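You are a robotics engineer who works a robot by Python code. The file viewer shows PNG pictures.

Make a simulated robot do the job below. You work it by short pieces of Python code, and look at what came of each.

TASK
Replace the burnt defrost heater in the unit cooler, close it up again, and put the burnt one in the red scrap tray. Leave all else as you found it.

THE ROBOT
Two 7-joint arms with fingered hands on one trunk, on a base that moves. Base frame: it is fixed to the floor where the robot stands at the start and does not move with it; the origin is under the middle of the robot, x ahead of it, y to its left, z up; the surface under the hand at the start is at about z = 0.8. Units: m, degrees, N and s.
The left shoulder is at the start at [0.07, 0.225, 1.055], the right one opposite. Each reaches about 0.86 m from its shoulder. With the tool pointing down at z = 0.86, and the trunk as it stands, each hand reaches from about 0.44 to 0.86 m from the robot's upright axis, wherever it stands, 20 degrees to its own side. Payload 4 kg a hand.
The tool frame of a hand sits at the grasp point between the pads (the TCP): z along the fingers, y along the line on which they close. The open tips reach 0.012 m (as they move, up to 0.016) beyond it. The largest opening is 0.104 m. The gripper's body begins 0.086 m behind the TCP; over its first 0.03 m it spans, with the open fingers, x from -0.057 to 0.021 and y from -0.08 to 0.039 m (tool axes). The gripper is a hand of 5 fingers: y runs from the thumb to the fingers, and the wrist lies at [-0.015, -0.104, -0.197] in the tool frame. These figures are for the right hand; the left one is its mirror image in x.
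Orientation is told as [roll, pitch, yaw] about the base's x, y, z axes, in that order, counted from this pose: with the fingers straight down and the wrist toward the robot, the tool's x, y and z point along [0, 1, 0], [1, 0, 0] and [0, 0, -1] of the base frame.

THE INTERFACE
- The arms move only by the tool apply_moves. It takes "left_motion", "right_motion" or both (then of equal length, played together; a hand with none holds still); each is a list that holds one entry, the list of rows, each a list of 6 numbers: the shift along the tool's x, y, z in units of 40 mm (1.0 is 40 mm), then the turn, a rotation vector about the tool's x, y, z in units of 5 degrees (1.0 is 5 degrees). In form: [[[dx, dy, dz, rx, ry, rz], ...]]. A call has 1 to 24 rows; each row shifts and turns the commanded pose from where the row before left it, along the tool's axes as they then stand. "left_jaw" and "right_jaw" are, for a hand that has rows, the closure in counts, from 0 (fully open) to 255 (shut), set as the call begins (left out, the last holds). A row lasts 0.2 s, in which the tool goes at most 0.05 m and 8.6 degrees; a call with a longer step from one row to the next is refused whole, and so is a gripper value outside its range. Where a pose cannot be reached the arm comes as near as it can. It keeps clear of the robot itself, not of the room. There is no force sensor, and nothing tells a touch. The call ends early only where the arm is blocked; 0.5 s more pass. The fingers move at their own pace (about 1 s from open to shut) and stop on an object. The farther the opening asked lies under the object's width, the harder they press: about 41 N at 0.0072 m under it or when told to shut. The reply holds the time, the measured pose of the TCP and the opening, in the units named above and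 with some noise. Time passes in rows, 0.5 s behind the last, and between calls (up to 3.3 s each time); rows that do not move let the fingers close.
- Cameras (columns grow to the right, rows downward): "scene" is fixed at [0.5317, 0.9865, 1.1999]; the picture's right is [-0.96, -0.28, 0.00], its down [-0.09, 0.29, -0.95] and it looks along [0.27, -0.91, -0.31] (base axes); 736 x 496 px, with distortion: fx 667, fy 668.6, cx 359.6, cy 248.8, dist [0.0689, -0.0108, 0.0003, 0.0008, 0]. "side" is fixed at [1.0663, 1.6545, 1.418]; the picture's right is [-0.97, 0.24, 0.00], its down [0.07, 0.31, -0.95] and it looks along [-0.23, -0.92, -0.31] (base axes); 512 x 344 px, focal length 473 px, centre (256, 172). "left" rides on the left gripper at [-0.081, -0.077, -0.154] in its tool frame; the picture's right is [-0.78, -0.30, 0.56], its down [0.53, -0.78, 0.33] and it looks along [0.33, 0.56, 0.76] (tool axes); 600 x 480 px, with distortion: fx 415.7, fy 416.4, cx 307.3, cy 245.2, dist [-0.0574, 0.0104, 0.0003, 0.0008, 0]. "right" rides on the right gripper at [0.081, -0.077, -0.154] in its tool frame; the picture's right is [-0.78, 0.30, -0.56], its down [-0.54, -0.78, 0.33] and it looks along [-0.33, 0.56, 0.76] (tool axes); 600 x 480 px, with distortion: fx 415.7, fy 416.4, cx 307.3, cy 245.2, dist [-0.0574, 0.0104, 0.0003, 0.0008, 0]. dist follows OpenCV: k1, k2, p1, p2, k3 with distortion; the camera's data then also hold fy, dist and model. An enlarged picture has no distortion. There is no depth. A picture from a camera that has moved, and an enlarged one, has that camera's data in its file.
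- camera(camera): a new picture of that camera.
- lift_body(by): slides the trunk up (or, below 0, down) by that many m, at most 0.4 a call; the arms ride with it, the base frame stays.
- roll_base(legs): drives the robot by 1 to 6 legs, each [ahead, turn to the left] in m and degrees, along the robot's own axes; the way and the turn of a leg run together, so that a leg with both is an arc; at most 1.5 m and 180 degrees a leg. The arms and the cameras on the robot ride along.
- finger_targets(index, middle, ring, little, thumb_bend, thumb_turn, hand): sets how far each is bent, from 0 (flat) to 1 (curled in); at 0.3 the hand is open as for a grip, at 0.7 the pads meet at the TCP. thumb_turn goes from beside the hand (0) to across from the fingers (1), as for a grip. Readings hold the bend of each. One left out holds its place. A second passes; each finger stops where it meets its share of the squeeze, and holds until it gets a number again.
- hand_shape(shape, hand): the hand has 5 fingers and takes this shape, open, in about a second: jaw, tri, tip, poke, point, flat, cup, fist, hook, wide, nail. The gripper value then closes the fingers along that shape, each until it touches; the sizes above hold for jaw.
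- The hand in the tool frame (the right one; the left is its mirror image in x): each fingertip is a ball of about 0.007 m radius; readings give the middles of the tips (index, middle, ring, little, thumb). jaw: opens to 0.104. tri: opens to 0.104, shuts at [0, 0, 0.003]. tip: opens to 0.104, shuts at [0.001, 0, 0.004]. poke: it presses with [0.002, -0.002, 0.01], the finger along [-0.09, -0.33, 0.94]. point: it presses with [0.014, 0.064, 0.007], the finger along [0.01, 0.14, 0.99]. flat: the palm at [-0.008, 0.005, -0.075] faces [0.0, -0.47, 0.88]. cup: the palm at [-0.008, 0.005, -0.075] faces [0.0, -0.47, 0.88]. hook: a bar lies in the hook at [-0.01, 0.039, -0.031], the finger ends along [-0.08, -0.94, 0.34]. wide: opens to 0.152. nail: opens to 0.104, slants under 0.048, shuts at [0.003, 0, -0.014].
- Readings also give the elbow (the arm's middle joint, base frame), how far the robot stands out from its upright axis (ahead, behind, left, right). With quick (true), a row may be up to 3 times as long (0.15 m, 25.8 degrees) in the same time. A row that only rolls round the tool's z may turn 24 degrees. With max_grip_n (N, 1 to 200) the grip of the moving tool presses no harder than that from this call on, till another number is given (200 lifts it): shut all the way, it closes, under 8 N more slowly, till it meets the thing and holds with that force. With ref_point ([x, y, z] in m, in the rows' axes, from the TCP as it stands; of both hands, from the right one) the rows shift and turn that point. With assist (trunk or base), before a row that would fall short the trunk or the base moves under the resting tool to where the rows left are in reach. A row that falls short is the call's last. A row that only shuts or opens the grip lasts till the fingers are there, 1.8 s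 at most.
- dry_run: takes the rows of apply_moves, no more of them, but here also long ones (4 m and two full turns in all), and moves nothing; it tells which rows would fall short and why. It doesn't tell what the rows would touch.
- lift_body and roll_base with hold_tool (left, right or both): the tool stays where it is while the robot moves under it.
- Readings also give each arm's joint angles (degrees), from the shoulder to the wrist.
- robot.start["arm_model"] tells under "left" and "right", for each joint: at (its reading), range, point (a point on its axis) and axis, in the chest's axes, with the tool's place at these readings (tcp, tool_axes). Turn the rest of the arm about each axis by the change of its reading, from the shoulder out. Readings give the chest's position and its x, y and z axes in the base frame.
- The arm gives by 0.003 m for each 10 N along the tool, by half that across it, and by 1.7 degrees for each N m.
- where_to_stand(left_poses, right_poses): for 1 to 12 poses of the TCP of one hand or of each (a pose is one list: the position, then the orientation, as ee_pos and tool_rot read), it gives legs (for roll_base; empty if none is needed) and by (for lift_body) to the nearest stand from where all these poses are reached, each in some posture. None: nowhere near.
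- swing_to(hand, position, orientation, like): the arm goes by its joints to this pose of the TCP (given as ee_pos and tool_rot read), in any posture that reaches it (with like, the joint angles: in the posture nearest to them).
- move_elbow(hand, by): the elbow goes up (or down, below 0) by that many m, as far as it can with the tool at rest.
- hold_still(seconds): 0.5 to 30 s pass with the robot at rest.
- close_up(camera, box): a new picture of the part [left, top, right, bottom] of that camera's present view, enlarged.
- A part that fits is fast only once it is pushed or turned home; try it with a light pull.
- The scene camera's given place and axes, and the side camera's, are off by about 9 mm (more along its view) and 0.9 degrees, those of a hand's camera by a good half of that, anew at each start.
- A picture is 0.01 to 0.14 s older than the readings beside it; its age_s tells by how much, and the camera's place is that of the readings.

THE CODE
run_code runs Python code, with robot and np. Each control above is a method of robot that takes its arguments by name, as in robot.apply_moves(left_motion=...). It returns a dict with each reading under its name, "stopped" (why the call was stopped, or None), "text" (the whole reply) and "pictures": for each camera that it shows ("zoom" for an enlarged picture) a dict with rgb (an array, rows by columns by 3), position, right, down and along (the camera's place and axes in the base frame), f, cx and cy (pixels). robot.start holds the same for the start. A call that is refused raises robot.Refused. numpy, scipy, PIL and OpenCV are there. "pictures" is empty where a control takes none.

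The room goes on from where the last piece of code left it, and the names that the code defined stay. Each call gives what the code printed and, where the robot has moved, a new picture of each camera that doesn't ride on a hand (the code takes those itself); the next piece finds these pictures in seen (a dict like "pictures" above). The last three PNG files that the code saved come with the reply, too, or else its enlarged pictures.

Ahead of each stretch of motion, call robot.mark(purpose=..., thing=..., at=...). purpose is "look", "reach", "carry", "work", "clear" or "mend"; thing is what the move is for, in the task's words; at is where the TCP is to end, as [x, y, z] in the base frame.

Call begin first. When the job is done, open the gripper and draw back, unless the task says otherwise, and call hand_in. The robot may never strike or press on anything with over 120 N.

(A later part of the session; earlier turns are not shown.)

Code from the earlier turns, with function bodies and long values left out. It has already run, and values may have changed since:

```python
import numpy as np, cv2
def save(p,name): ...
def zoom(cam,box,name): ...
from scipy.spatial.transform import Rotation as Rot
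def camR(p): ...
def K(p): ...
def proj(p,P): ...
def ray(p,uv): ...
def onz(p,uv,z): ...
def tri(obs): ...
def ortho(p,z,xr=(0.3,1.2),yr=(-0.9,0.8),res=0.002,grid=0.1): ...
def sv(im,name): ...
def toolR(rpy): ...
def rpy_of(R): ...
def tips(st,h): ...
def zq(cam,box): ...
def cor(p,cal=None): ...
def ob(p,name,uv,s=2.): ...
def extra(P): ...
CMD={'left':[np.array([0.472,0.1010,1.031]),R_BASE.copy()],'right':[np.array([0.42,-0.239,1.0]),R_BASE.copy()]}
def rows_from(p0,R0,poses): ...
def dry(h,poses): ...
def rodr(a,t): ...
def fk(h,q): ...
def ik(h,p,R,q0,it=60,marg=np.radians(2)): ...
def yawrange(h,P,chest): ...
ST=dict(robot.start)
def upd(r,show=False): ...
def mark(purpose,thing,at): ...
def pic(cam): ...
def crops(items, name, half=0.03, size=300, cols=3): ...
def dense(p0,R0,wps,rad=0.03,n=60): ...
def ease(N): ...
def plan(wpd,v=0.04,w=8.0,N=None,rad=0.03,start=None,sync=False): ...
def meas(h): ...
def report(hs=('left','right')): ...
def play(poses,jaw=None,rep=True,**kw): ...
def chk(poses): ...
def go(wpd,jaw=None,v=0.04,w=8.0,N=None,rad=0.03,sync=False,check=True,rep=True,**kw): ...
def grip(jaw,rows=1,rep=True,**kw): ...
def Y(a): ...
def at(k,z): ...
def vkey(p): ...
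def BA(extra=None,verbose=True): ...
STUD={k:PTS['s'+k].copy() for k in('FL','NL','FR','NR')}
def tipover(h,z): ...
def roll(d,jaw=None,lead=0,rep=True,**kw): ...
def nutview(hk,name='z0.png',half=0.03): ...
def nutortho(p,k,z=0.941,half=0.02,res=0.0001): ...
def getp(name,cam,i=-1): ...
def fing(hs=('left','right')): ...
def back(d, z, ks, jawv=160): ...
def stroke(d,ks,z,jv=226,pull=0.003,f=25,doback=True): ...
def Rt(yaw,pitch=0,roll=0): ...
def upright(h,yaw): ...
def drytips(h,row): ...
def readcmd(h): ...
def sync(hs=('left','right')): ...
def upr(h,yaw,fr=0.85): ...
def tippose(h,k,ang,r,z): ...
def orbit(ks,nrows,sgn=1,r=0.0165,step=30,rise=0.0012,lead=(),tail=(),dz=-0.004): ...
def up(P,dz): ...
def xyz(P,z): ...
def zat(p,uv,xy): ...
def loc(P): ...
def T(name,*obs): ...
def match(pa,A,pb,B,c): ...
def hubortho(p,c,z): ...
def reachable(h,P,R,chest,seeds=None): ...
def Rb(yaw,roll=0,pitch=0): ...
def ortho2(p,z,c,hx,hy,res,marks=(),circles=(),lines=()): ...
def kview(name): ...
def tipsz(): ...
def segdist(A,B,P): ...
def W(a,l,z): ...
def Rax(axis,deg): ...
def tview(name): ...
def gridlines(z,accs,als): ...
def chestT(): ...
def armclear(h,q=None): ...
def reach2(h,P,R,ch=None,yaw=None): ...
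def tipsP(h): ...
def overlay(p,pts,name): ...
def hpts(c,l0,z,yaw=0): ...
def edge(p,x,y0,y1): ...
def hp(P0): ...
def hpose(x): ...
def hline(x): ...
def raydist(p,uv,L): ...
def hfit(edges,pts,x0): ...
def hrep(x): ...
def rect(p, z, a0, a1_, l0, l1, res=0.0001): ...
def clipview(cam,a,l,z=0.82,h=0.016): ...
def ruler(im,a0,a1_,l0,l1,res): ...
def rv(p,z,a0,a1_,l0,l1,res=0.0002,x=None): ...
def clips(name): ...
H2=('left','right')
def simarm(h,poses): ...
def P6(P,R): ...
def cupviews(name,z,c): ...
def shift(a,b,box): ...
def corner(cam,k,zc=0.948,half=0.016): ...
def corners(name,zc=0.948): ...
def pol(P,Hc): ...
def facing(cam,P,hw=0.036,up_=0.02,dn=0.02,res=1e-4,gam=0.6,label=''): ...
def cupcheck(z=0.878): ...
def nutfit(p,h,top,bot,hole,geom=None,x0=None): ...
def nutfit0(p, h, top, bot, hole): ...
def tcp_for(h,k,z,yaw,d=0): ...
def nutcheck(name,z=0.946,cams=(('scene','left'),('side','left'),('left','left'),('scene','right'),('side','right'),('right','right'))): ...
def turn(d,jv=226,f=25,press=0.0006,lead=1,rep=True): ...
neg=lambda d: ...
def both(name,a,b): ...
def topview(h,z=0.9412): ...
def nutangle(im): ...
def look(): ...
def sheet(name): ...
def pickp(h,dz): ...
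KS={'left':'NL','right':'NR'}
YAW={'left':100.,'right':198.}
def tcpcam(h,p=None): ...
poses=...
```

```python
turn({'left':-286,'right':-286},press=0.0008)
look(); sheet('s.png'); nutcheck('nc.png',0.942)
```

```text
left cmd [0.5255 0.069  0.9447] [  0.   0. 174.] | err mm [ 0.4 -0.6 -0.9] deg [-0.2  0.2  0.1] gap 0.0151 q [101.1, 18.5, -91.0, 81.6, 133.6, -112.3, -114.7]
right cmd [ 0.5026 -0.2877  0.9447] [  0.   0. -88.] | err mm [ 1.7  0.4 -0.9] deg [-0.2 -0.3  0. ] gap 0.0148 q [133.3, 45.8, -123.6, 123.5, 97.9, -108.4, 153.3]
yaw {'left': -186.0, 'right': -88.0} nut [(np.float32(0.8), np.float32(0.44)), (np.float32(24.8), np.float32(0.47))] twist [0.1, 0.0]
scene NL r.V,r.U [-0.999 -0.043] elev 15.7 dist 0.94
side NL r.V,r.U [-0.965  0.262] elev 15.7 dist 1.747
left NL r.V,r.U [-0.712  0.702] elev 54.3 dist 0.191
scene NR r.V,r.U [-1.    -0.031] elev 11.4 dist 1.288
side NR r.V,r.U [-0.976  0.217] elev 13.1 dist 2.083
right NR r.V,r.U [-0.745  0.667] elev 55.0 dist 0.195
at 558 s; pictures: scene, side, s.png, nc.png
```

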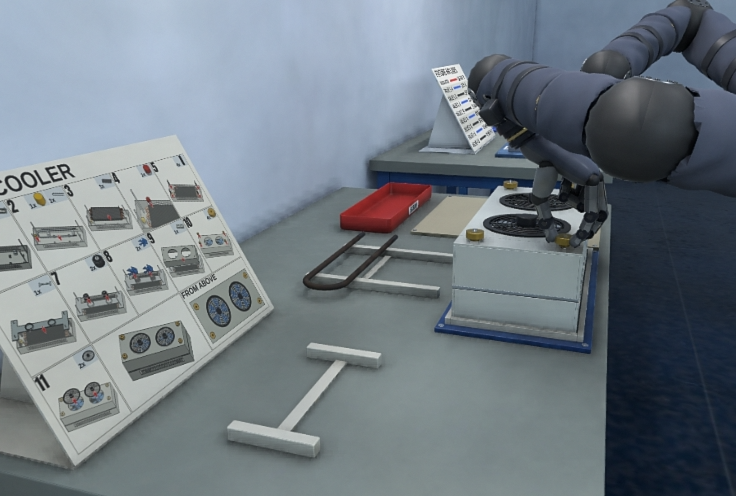

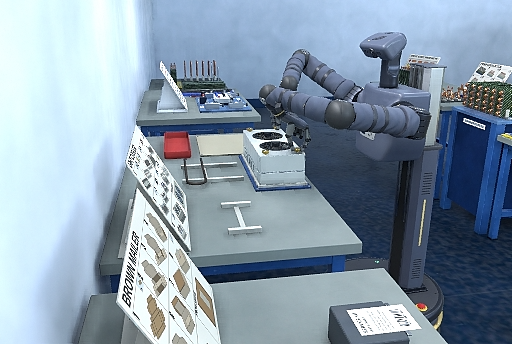

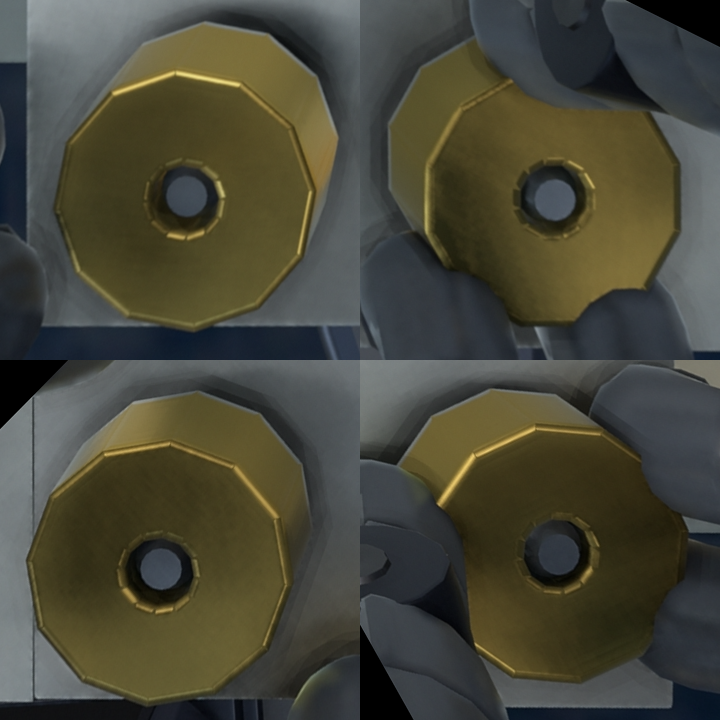

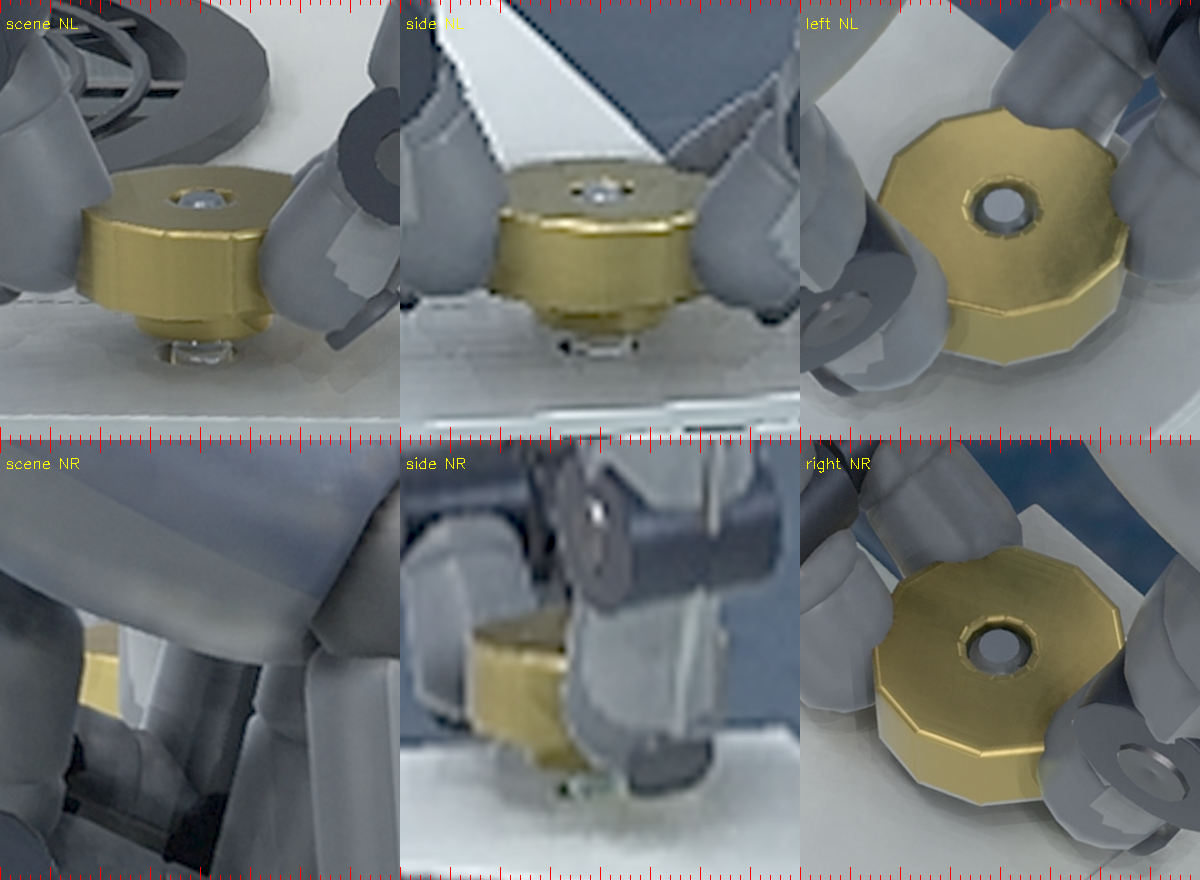

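```python
def sound():
    ok=True
    for h in H2:
        p,R=meas(h); e=np.linalg.norm((p-CMD[h][0])[:2]); tw=Rot.from_matrix(R@CMD[h][1].T).as_rotvec(degrees=True)[2]
        if e>0.004 or ST[h+'_finger_gap']<0.012 or abs(tw)>0.6: ok=False; print('!!',h,e,tw,ST[h+'_finger_gap'])
    return ok
for z in (0.9433,0.9425,0.9418):
    back({'left':286,'right':286},z,KS,165)
    turn({'left':-286,'right':-286}); look()
    if not sound(): break
sheet('s.png'); nutcheck('nc.png',0.942)
```

```text
left cmd [0.5255 0.069  0.9427] [  0.   0. 174.] | err mm [ 1.  -1.9 -0.7] deg [-0.2  0.4 -0.3] gap 0.0173 q [100.6, 18.4, -90.9, 81.6, 133.2, -112.3, -115.0]
right cmd [ 0.5026 -0.2877  0.9427] [  0.   0. -88.] | err mm [ 1.3  0.2 -0.9] deg [ 0.   0.  -0.5] gap 0.0151 q [132.4, 45.9, -123.1, 123.3, 97.9, -108.7, 153.6]
yaw {'left': -186.0, 'right': -88.0} nut [(np.float32(21.7), np.float32(0.35)), (np.float32(11.6), np.float32(0.47))] twist [-0.3, -0.5]
left cmd [0.5255 0.069  0.9419] [  0.   0. 174.] | err mm [ 0.9 -0.4 -1.7] deg [-0.3  0.2  0.2] gap 0.0142 q [100.3, 18.8, -90.8, 81.9, 132.8, -112.0, -114.7]
right cmd [ 0.5026 -0.2877  0.9419] [  0.   0. -88.] | err mm [-0.3 -0.1 -0.9] deg [-0.3 -0.   0.1] gap 0.0111 q [132.2, 46.1, -123.0, 123.8, 97.5, -108.7, 153.5]
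yaw {'left': -186.0, 'right': -88.0} nut [(np.float32(24.1), np.float32(0.25)), (np.float32(3.3), np.float32(0.5))] twist [0.2, 0.1]
!! right 0.0003162277660169084 0.09999977153683252 0.0111
scene NL r.V,r.U [-0.999 -0.043] elev 15.7 dist 0.94
side NL r.V,r.U [-0.965  0.262] elev 15.7 dist 1.747
left NL r.V,r.U [-0.72   0.694] elev 53.1 dist 0.188
scene NR r.V,r.U [-1.    -0.031] elev 11.4 dist 1.288
side NR r.V,r.U [-0.976  0.217] elev 13.1 dist 2.083
right NR r.V,r.U [-0.745  0.667] elev 54.4 dist 0.193
at 575 s; pictures: scene, side, s.png, nc.png
```

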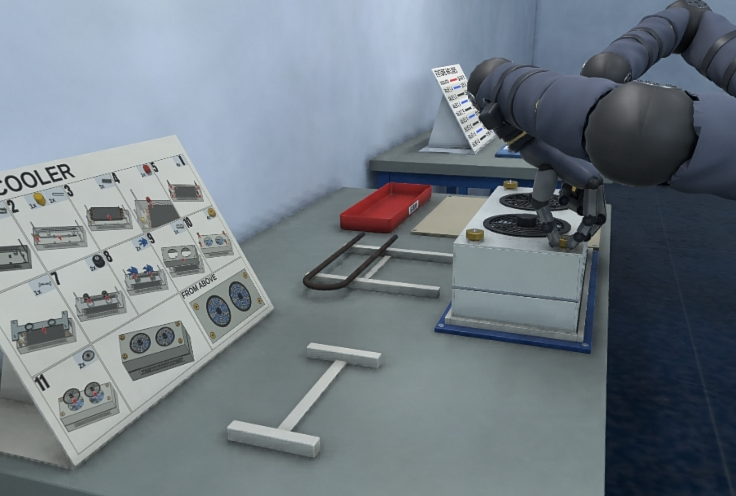

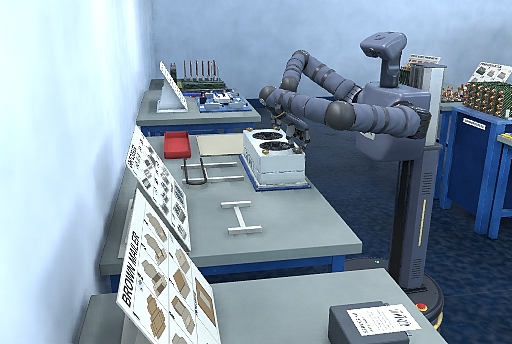

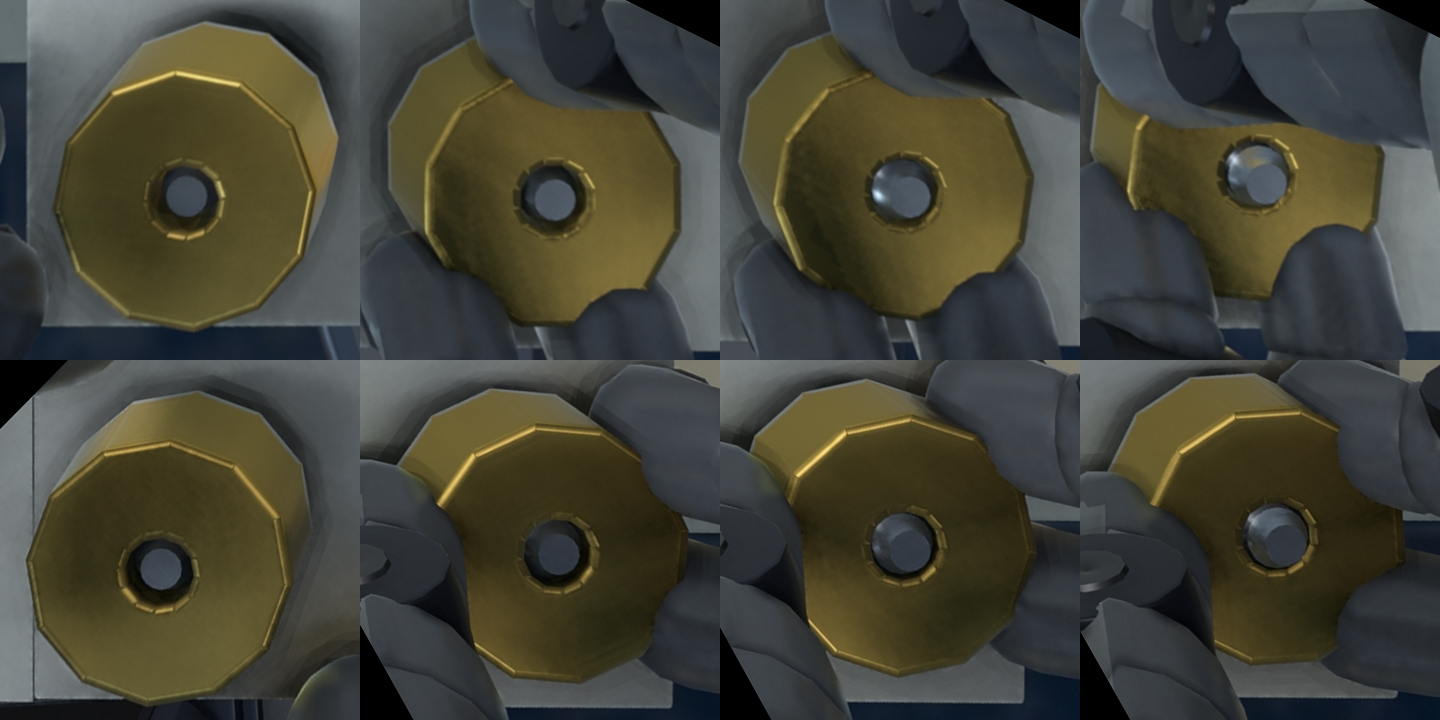

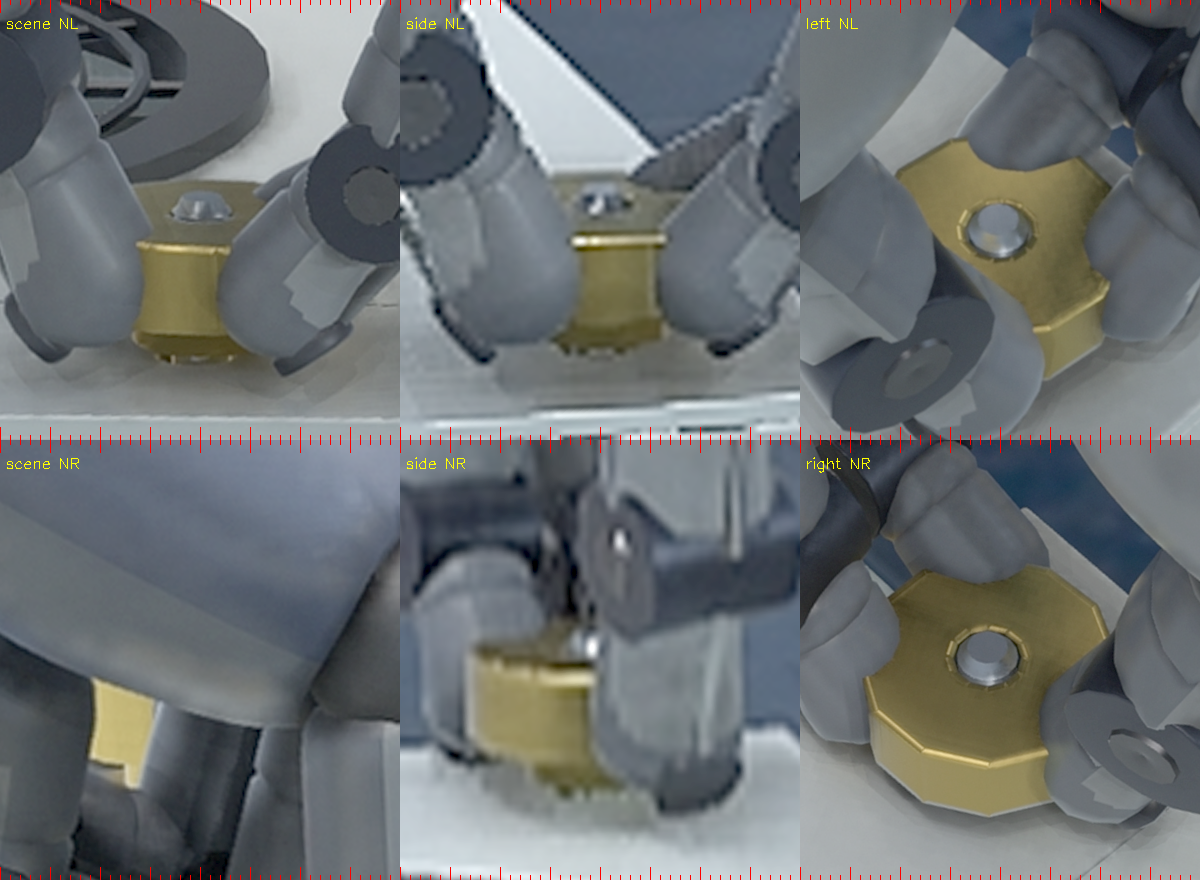

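```python
tipsz()
back({'left':286,'right':286},0.9422,KS,165)
look(); nutcheck('nc0.png',0.942)
turn({'left':-286,'right':-286},jv=223); look(); print(sound()); tipsz()
sheet('s.png'); nutcheck('nc.png',0.942)
```

```text
left [[-0.0682, 0.1887, 0.9389], [-0.0467, 0.1837, 0.939]] [[-9.0, 10.9, 1.3], [9.9, 11.2, 2.1], [-4.8, -10.8, 1.1]]
right [[-0.0487, -0.1875, 0.9368], [-0.0616, -0.1645, 0.9384]] [[9.6, 10.6, 4.3], [-9.7, 10.1, 3.6], [-0.9, -13.6, 2.5]]
yaw {'left': 100.0, 'right': 198.0} nut [(np.float32(23.2), np.float32(0.5)), (np.float32(0.2), np.float32(0.53))] twist [-0.0, 0.2]
scene NL r.V,r.U [-0.999 -0.043] elev 15.7 dist 0.94
side NL r.V,r.U [-0.965  0.262] elev 15.7 dist 1.747
left NL r.V,r.U [0.48  0.877] elev 55.1 dist 0.189
scene NR r.V,r.U [-1.    -0.031] elev 11.4 dist 1.288
side NR r.V,r.U [-0.976  0.217] elev 13.1 dist 2.083
right NR r.V,r.U [0.452 0.892] elev 54.8 dist 0.194
left cmd [0.5255 0.069  0.9416] [  0.   0. 174.] | err mm [ 1.8  0.9 -0.2] deg [-0.1  0.   0.2] gap 0.0176 q [101.3, 18.7, -91.9, 81.9, 133.5, -111.5, -115.1]
right cmd [ 0.5026 -0.2877  0.9416] [  0.   0. -88.] | err mm [ 1.2  2.1 -1.4] deg [-0.5 -0.3  0.4] gap 0.0184 q [131.9, 46.0, -122.7, 123.9, 97.0, -108.9, 153.6]
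yaw {'left': -186.0, 'right': -88.0} nut [(np.float32(2.7), np.float32(0.38)), (np.float32(16.9), np.float32(0.46))] twist [0.2, 0.4]
True
left [[-0.0699, 0.1903, 0.9389], [-0.0416, 0.1805, 0.9401]] [[-9.2, 13.4, 2.5], [7.5, 16.3, 2.9], [-0.4, -15.3, 1.3]]
right [[-0.0468, -0.1881, 0.9369], [-0.0594, -0.1606, 0.9375]] [[9.8, 13.5, 3.5], [-9.5, 15.7, 2.6], [0.1, -15.1, 2.6]]
scene NL r.V,r.U [-0.999 -0.043] elev 15.7 dist 0.94
side NL r.V,r.U [-0.965  0.262] elev 15.7 dist 1.747
left NL r.V,r.U [-0.718  0.696] elev 53.9 dist 0.19
scene NR r.V,r.U [-1.    -0.031] elev 11.4 dist 1.288
side NR r.V,r.U [-0.976  0.217] elev 13.1 dist 2.083
right NR r.V,r.U [-0.757  0.654] elev 54.0 dist 0.193
at 584 s; pictures: scene, side, nc0.png, s.png, nc.png
```

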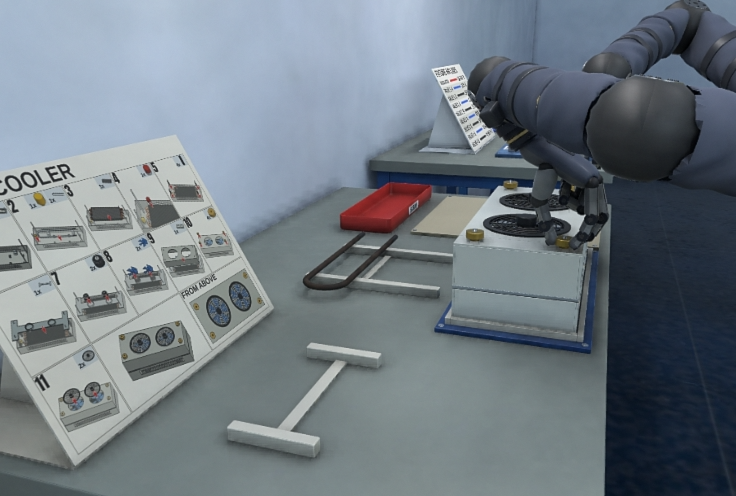

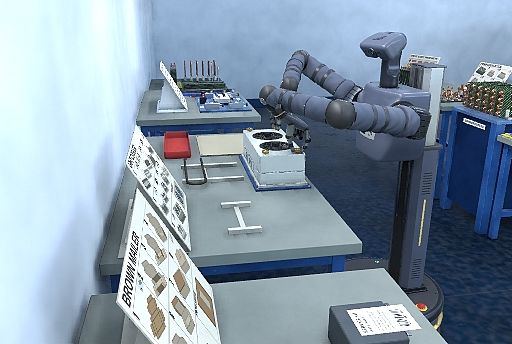

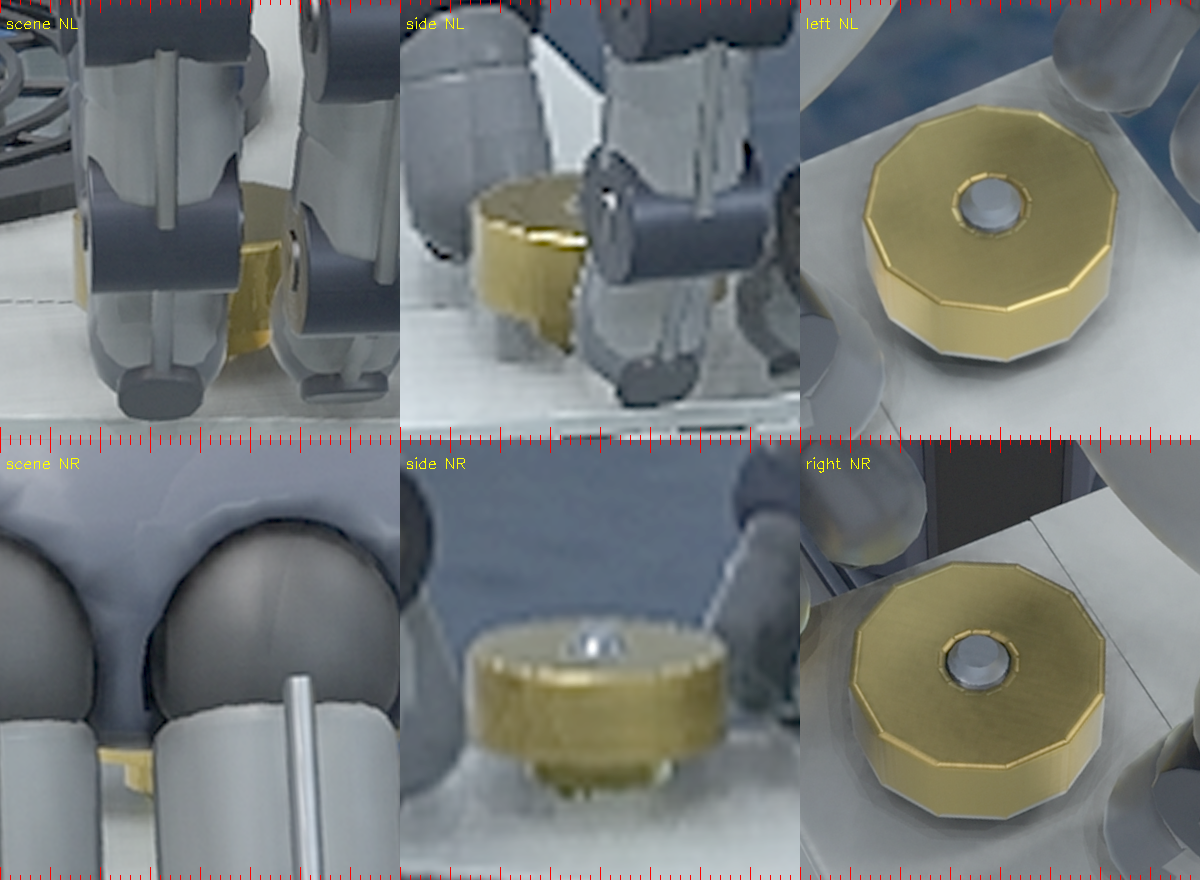

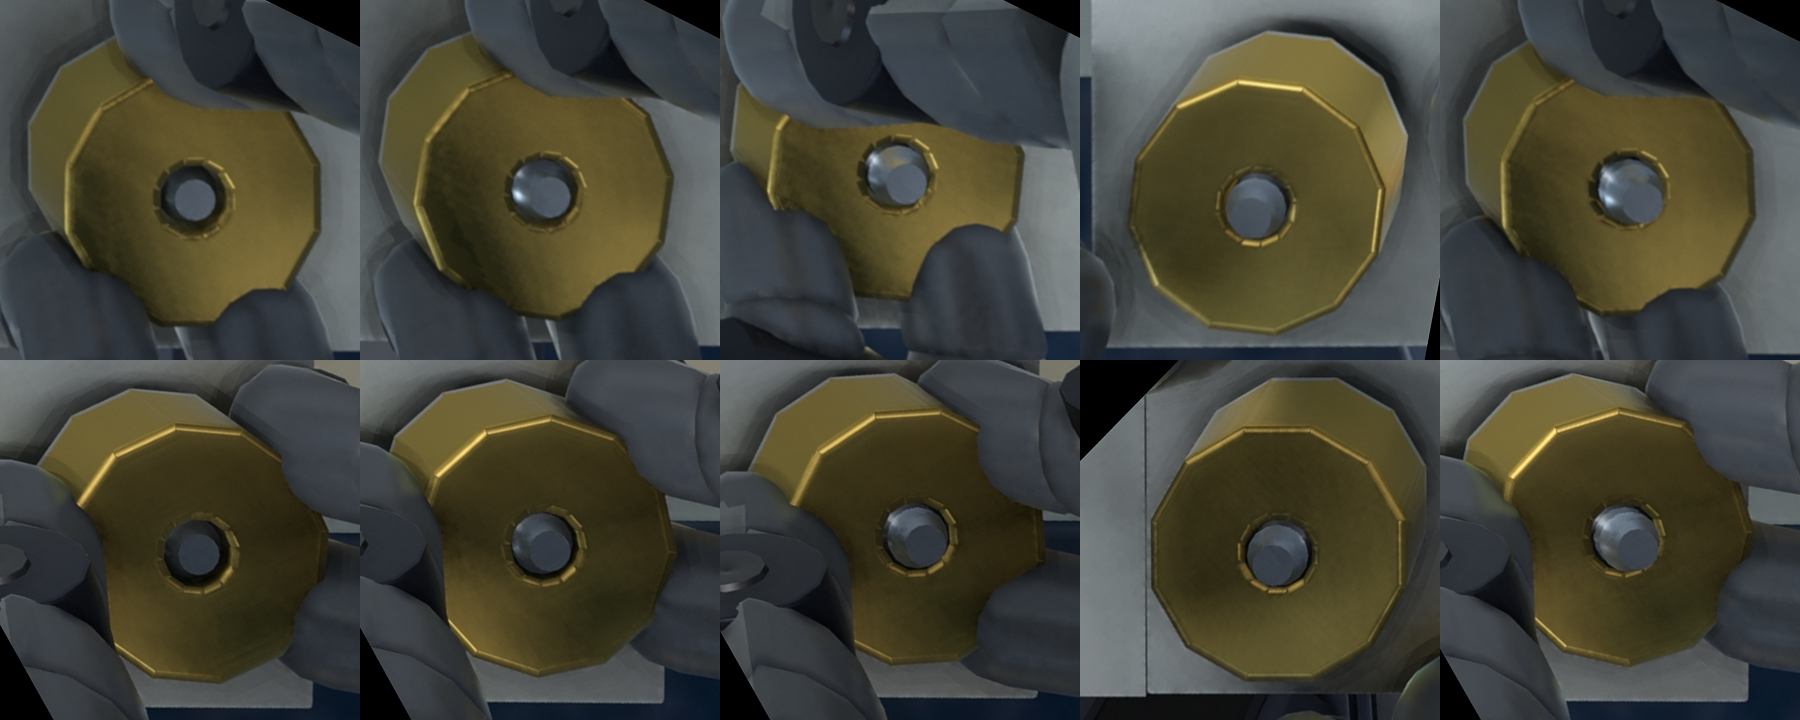

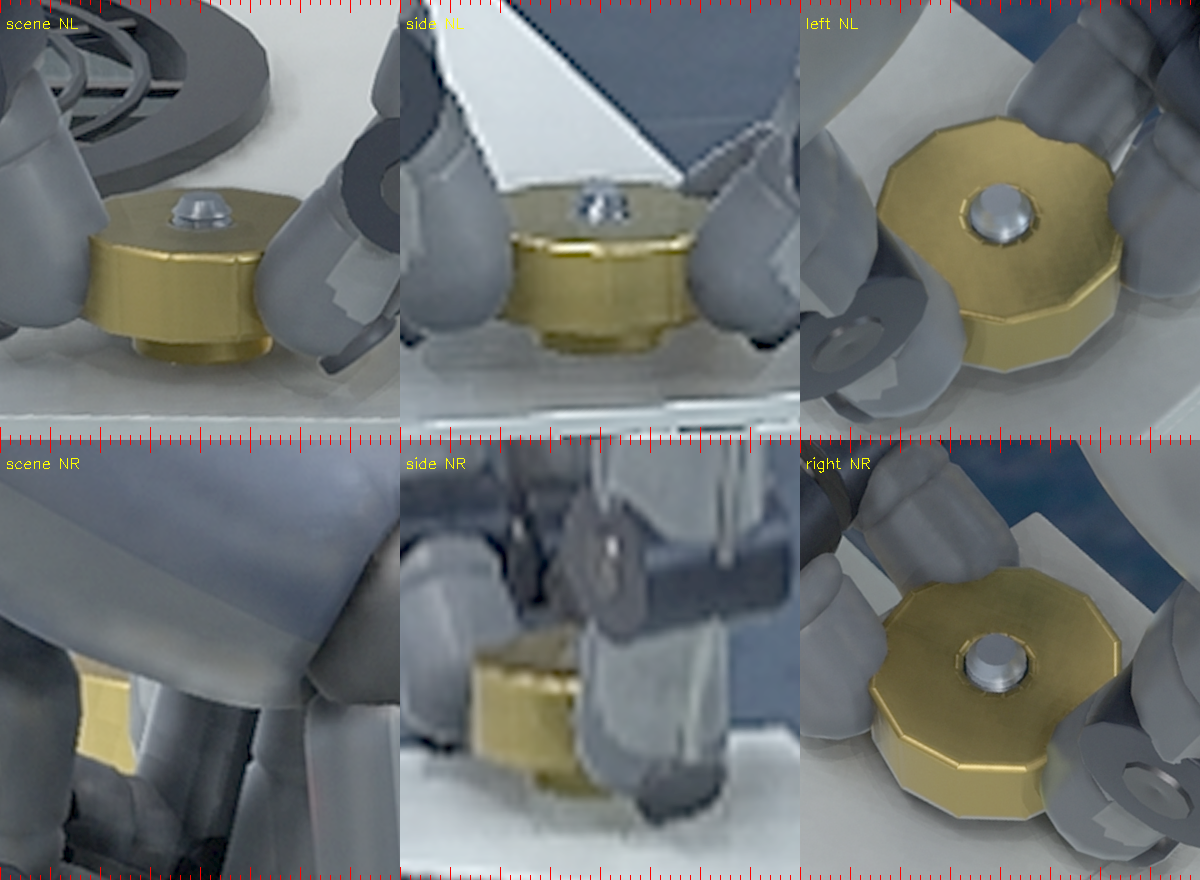

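```python
back({'left':286,'right':286},0.9415,KS,165)
look()
turn({'left':-286,'right':-286},jv=223); look(); print(sound()); tipsz()
sheet('s.png'); nutcheck('nc.png',0.942)
```

```text
yaw {'left': 100.0, 'right': 198.0} nut [(np.float32(2.6), np.float32(0.56)), (np.float32(17.0), np.float32(0.53))] twist [0.1, -0.3]
left cmd [0.5255 0.069  0.9409] [  0.   0. 174.] | err mm [ 1.6 -0.7 -1.2] deg [-0.2  0.5 -0.1] gap 0.0136 q [100.5, 18.5, -90.8, 81.6, 133.1, -112.2, -114.8]
right cmd [ 0.5026 -0.2877  0.9409] [  0.   0. -88.] | err mm [2.1 1.3 0.2] deg [-0.6  0.1 -0. ] gap 0.0129 q [132.2, 45.7, -123.0, 123.5, 97.5, -108.8, 153.6]
yaw {'left': -186.0, 'right': -88.0} nut [(np.float32(27.4), np.float32(0.37)), (np.float32(17.7), np.float32(0.48))] twist [-0.1, -0.0]
True
left [[-0.0676, 0.1877, 0.9371], [-0.0453, 0.1796, 0.937]] [[-8.2, 11.0, 2.7], [10.5, 10.7, 1.9], [-1.1, -11.7, 2.6]]
right [[-0.0481, -0.1864, 0.9372], [-0.0592, -0.1633, 0.9392]] [[7.9, 10.8, 4.0], [-8.7, 11.0, 1.6], [-0.9, -13.2, 1.8]]
scene NL r.V,r.U [-0.999 -0.043] elev 15.7 dist 0.94
side NL r.V,r.U [-0.965  0.262] elev 15.7 dist 1.747
left NL r.V,r.U [-0.701  0.713] elev 53.6 dist 0.187
scene NR r.V,r.U [-1.    -0.031] elev 11.4 dist 1.288
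side NR r.V,r.U [-0.976  0.217] elev 13.1 dist 2.083
right NR r.V,r.U [-0.747  0.665] elev 53.5 dist 0.193
at 593 s; pictures: scene, side, s.png, nc.png
```

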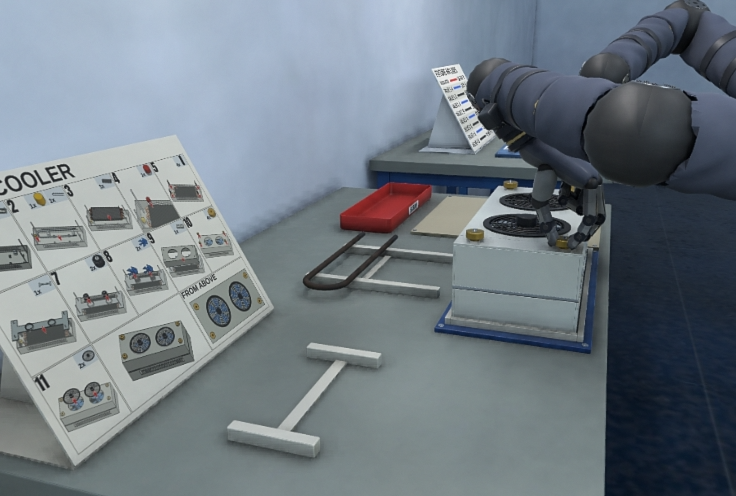

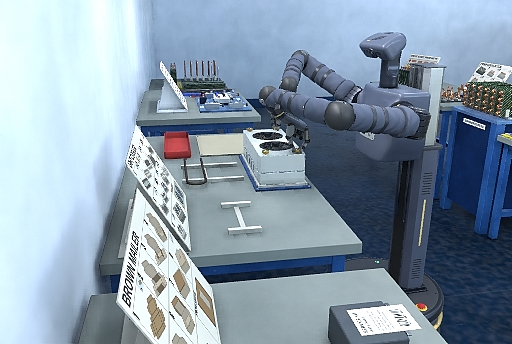

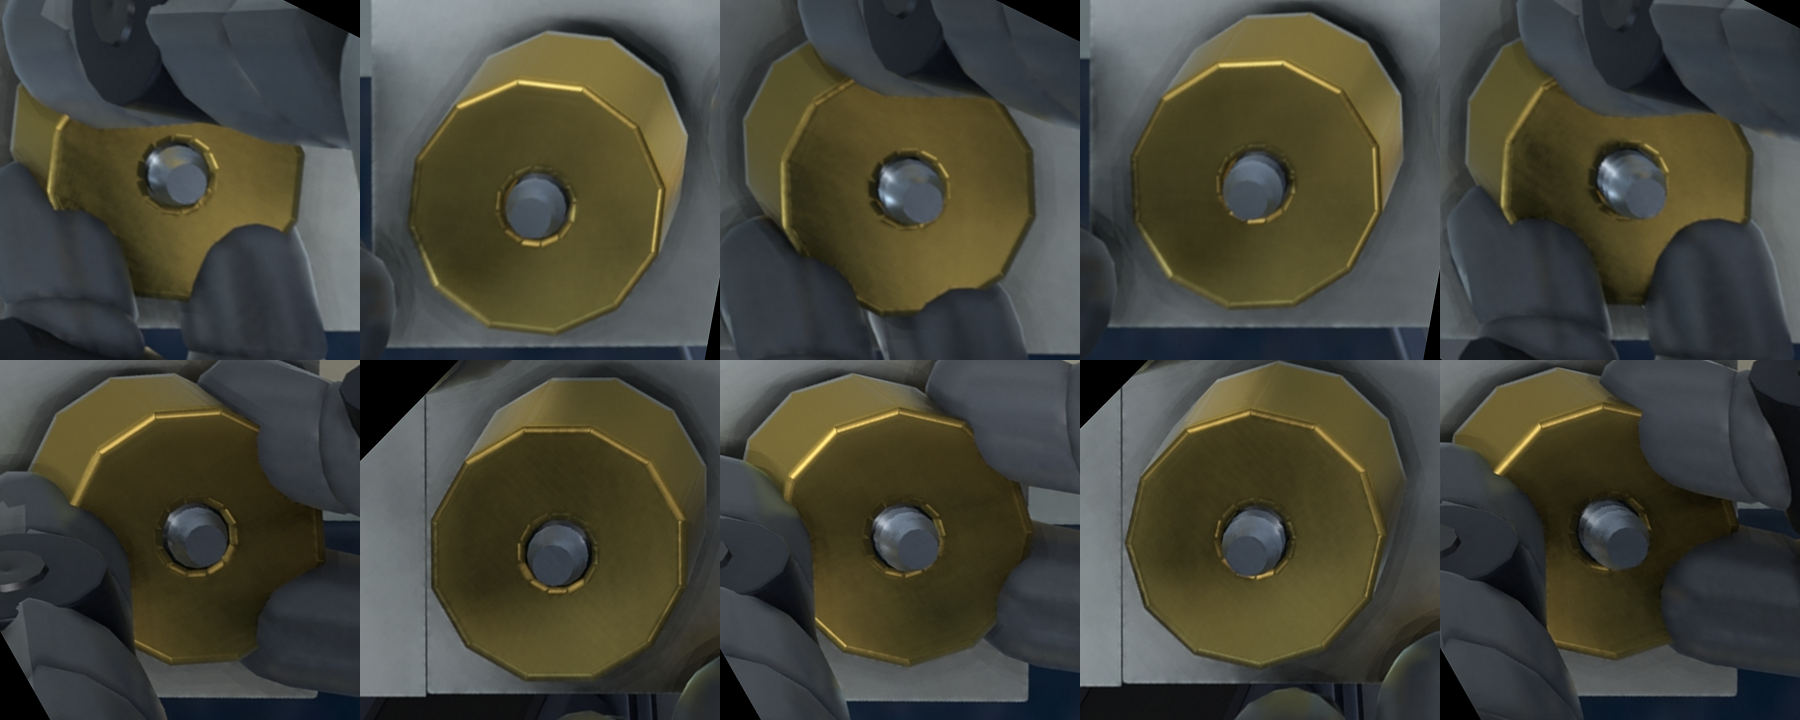

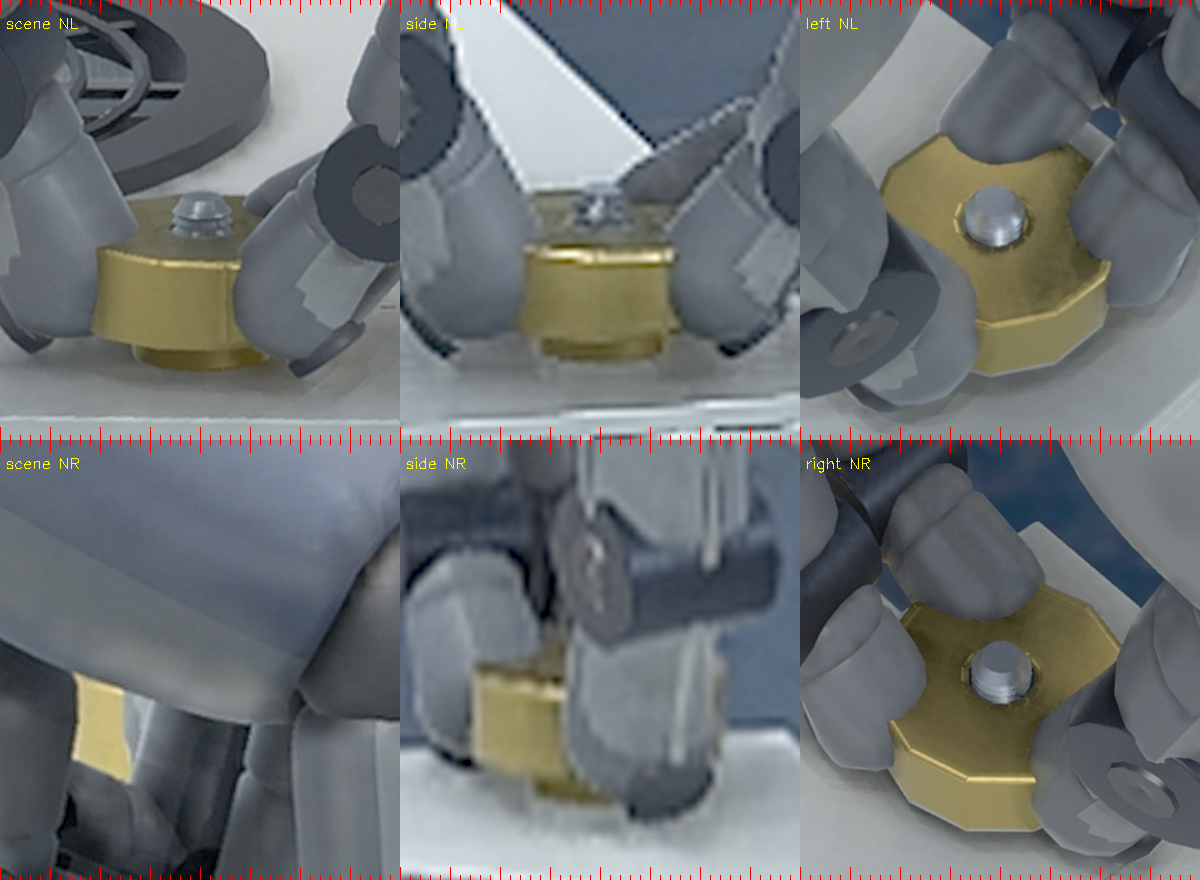

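```python
back({'left':190,'right':190},0.9410,KS,165)
TV=[]; look(); nutcheck('nc0.png',0.942)
turn({'left':-20,'right':-20},jv=226,press=0,lead=2); look(); print(sound()); tipsz()
sheet('s.png')
```

```text
yaw {'left': 4.0, 'right': 102.0} nut [(np.float32(26.9), np.float32(0.46)), (np.float32(17.9), np.float32(0.39))] twist [-0.1, 0.2]
scene NL r.V,r.U [-0.999 -0.043] elev 15.7 dist 0.94
side NL r.V,r.U [-0.965  0.262] elev 15.7 dist 1.747
left NL r.V,r.U [ 0.813 -0.582] elev 54.6 dist 0.189
scene NR r.V,r.U [-1.    -0.031] elev 11.4 dist 1.288
side NR r.V,r.U [-0.976  0.217] elev 13.1 dist 2.083
right NR r.V,r.U [ 0.842 -0.539] elev 54.2 dist 0.193
left cmd [0.5255 0.069  0.941 ] [  0.   0. -16.] | err mm [-2.6  0.2 -0.7] deg [0.  0.1 0.2] gap 0.0129 q [127.1, 37.3, -111.2, 130.9, 76.1, -64.7, 82.9]
right cmd [ 0.5026 -0.2877  0.941 ] [ 0.  0. 82.] | err mm [-1.9 -0.1 -0.7] deg [0.  0.  0.3] gap 0.0109 q [125.6, 77.9, -115.1, 111.8, 128.8, -72.6, -52.3]
yaw {'left': -16.0, 'right': 82.0} nut [(np.float32(18.0), np.float32(0.26)), (np.float32(6.7), np.float32(0.27))] twist [0.2, 0.3]
!! right 0.0019026297590440569 0.30000000000000193 0.0109
False
left [[-0.0519, 0.1682, 0.9371], [-0.0727, 0.1794, 0.9376]] [[-9.2, 11.5, 3.2], [10.4, 10.4, 1.7], [-2.7, -11.2, 2.7]]
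right [[-0.0689, -0.1673, 0.9369], [-0.0613, -0.19, 0.9386]] [[8.7, 10.1, 3.4], [-8.6, 11.6, 2.5], [-0.5, -12.0, 1.7]]
at 599 s; pictures: scene, side, nc0.png, s.png
```

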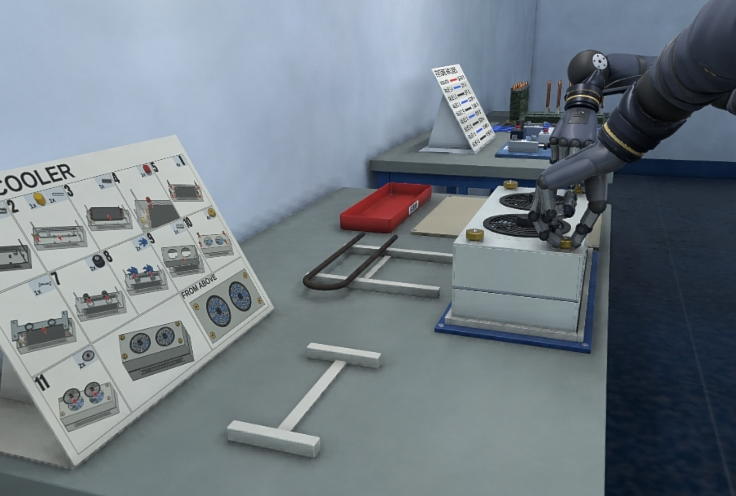

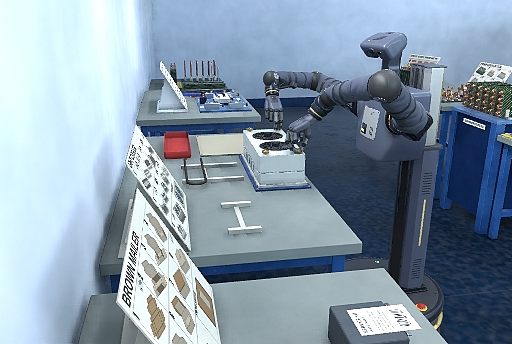

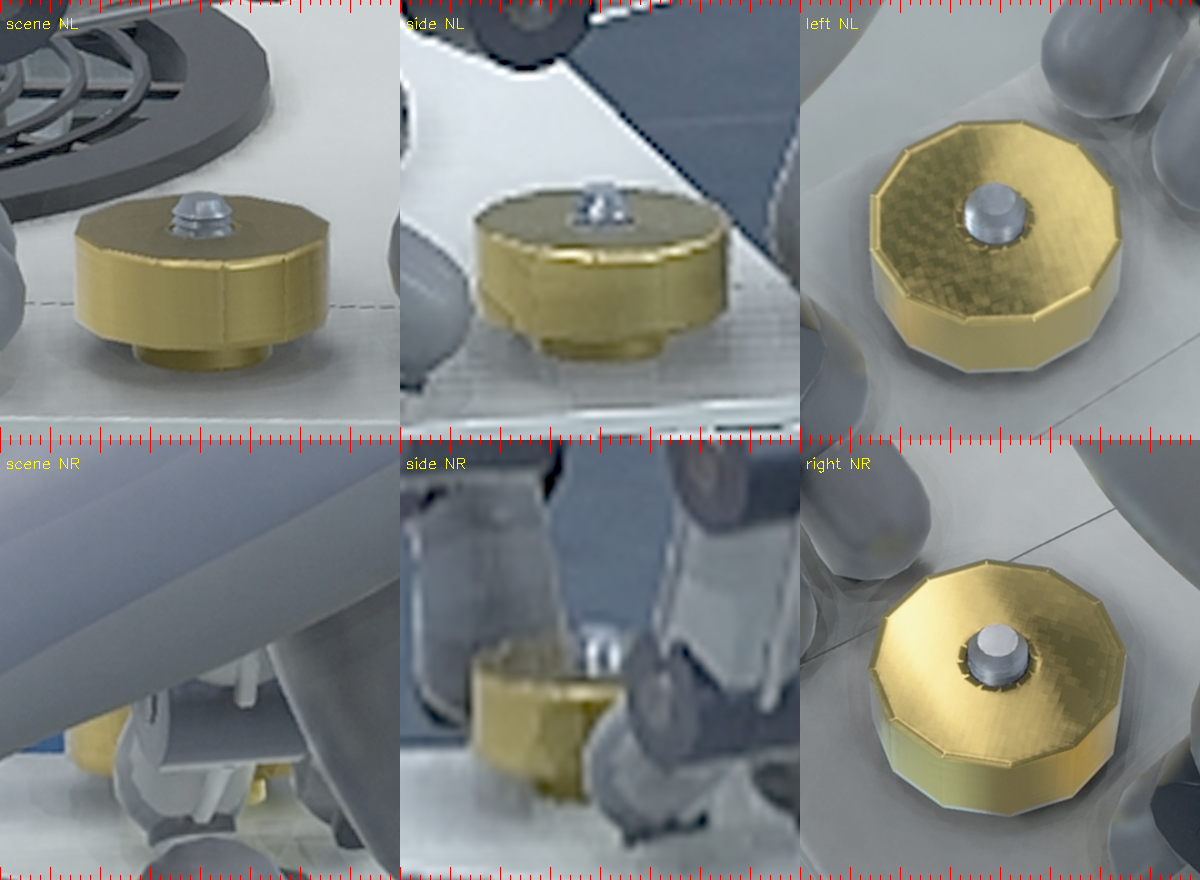

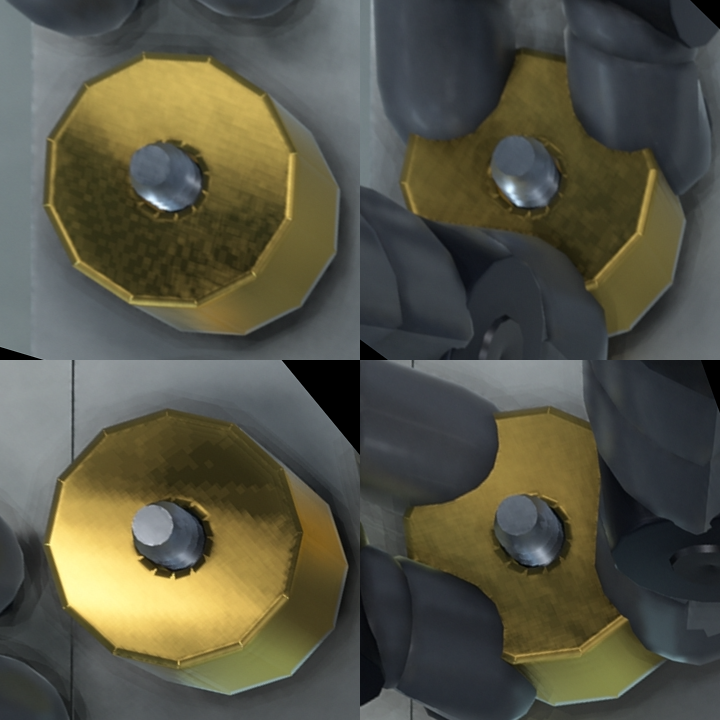

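```python
def step(d,jv=226):
    turn(d,jv=jv,press=0,lead=0); look()
    return all(np.linalg.norm((meas(h)[0]-CMD[h][0])[:2])<0.004 for h in H2)
for i in range(2):
    if not step({'left':-20,'right':-20}): print('err'); break
tipsz(); sheet('s.png')
```

```text
left cmd [0.5255 0.069  0.941 ] [  0.   0. -36.] | err mm [ 0.7  0.8 -0.3] deg [0.3 0.2 0.1] gap 0.0128 q [124.7, 43.3, -110.9, 128.7, 81.9, -53.7, 55.3]
right cmd [ 0.5026 -0.2877  0.941 ] [ 0.  0. 62.] | err mm [-1.2  0.2 -0.2] deg [-0.   0.1  0.1] gap 0.0143 q [128.1, 83.3, -114.8, 119.4, 117.1, -66.3, -28.4]
yaw {'left': -36.0, 'right': 62.0} nut [(np.float32(28.2), np.float32(0.32)), (np.float32(25.4), np.float32(0.28))] twist [0.1, 0.1]
left cmd [0.5255 0.069  0.941 ] [  0.   0. -56.] | err mm [0.1 0.4 0.7] deg [-0.  -0.1  0.1] gap 0.0127 q [120.9, 46.9, -108.9, 124.1, 96.1, -47.1, 22.6]
right cmd [ 0.5026 -0.2877  0.941 ] [ 0.  0. 42.] | err mm [-0.9  0.4  0.2] deg [ 0.2 -0.2  0.1] gap 0.013 q [129.3, 86.7, -113.5, 127.1, 102.0, -64.0, -1.1]
yaw {'left': -56.0, 'right': 42.0} nut [(np.float32(10.5), np.float32(0.28)), (np.float32(1.0), np.float32(0.33))] twist [0.1, 0.1]
left [[-0.0573, 0.1636, 0.9371], [-0.0681, 0.19, 0.9383]] [[-9.1, 13.7, 4.6], [8.5, 11.0, 3.3], [-1.5, -13.7, 3.4]]
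right [[-0.0575, -0.1631, 0.9382], [-0.0688, -0.188, 0.9387]] [[8.3, 12.0, 3.1], [-9.0, 13.3, 2.4], [-1.0, -13.7, 2.4]]
at 600 s; pictures: scene, side, s.png
```

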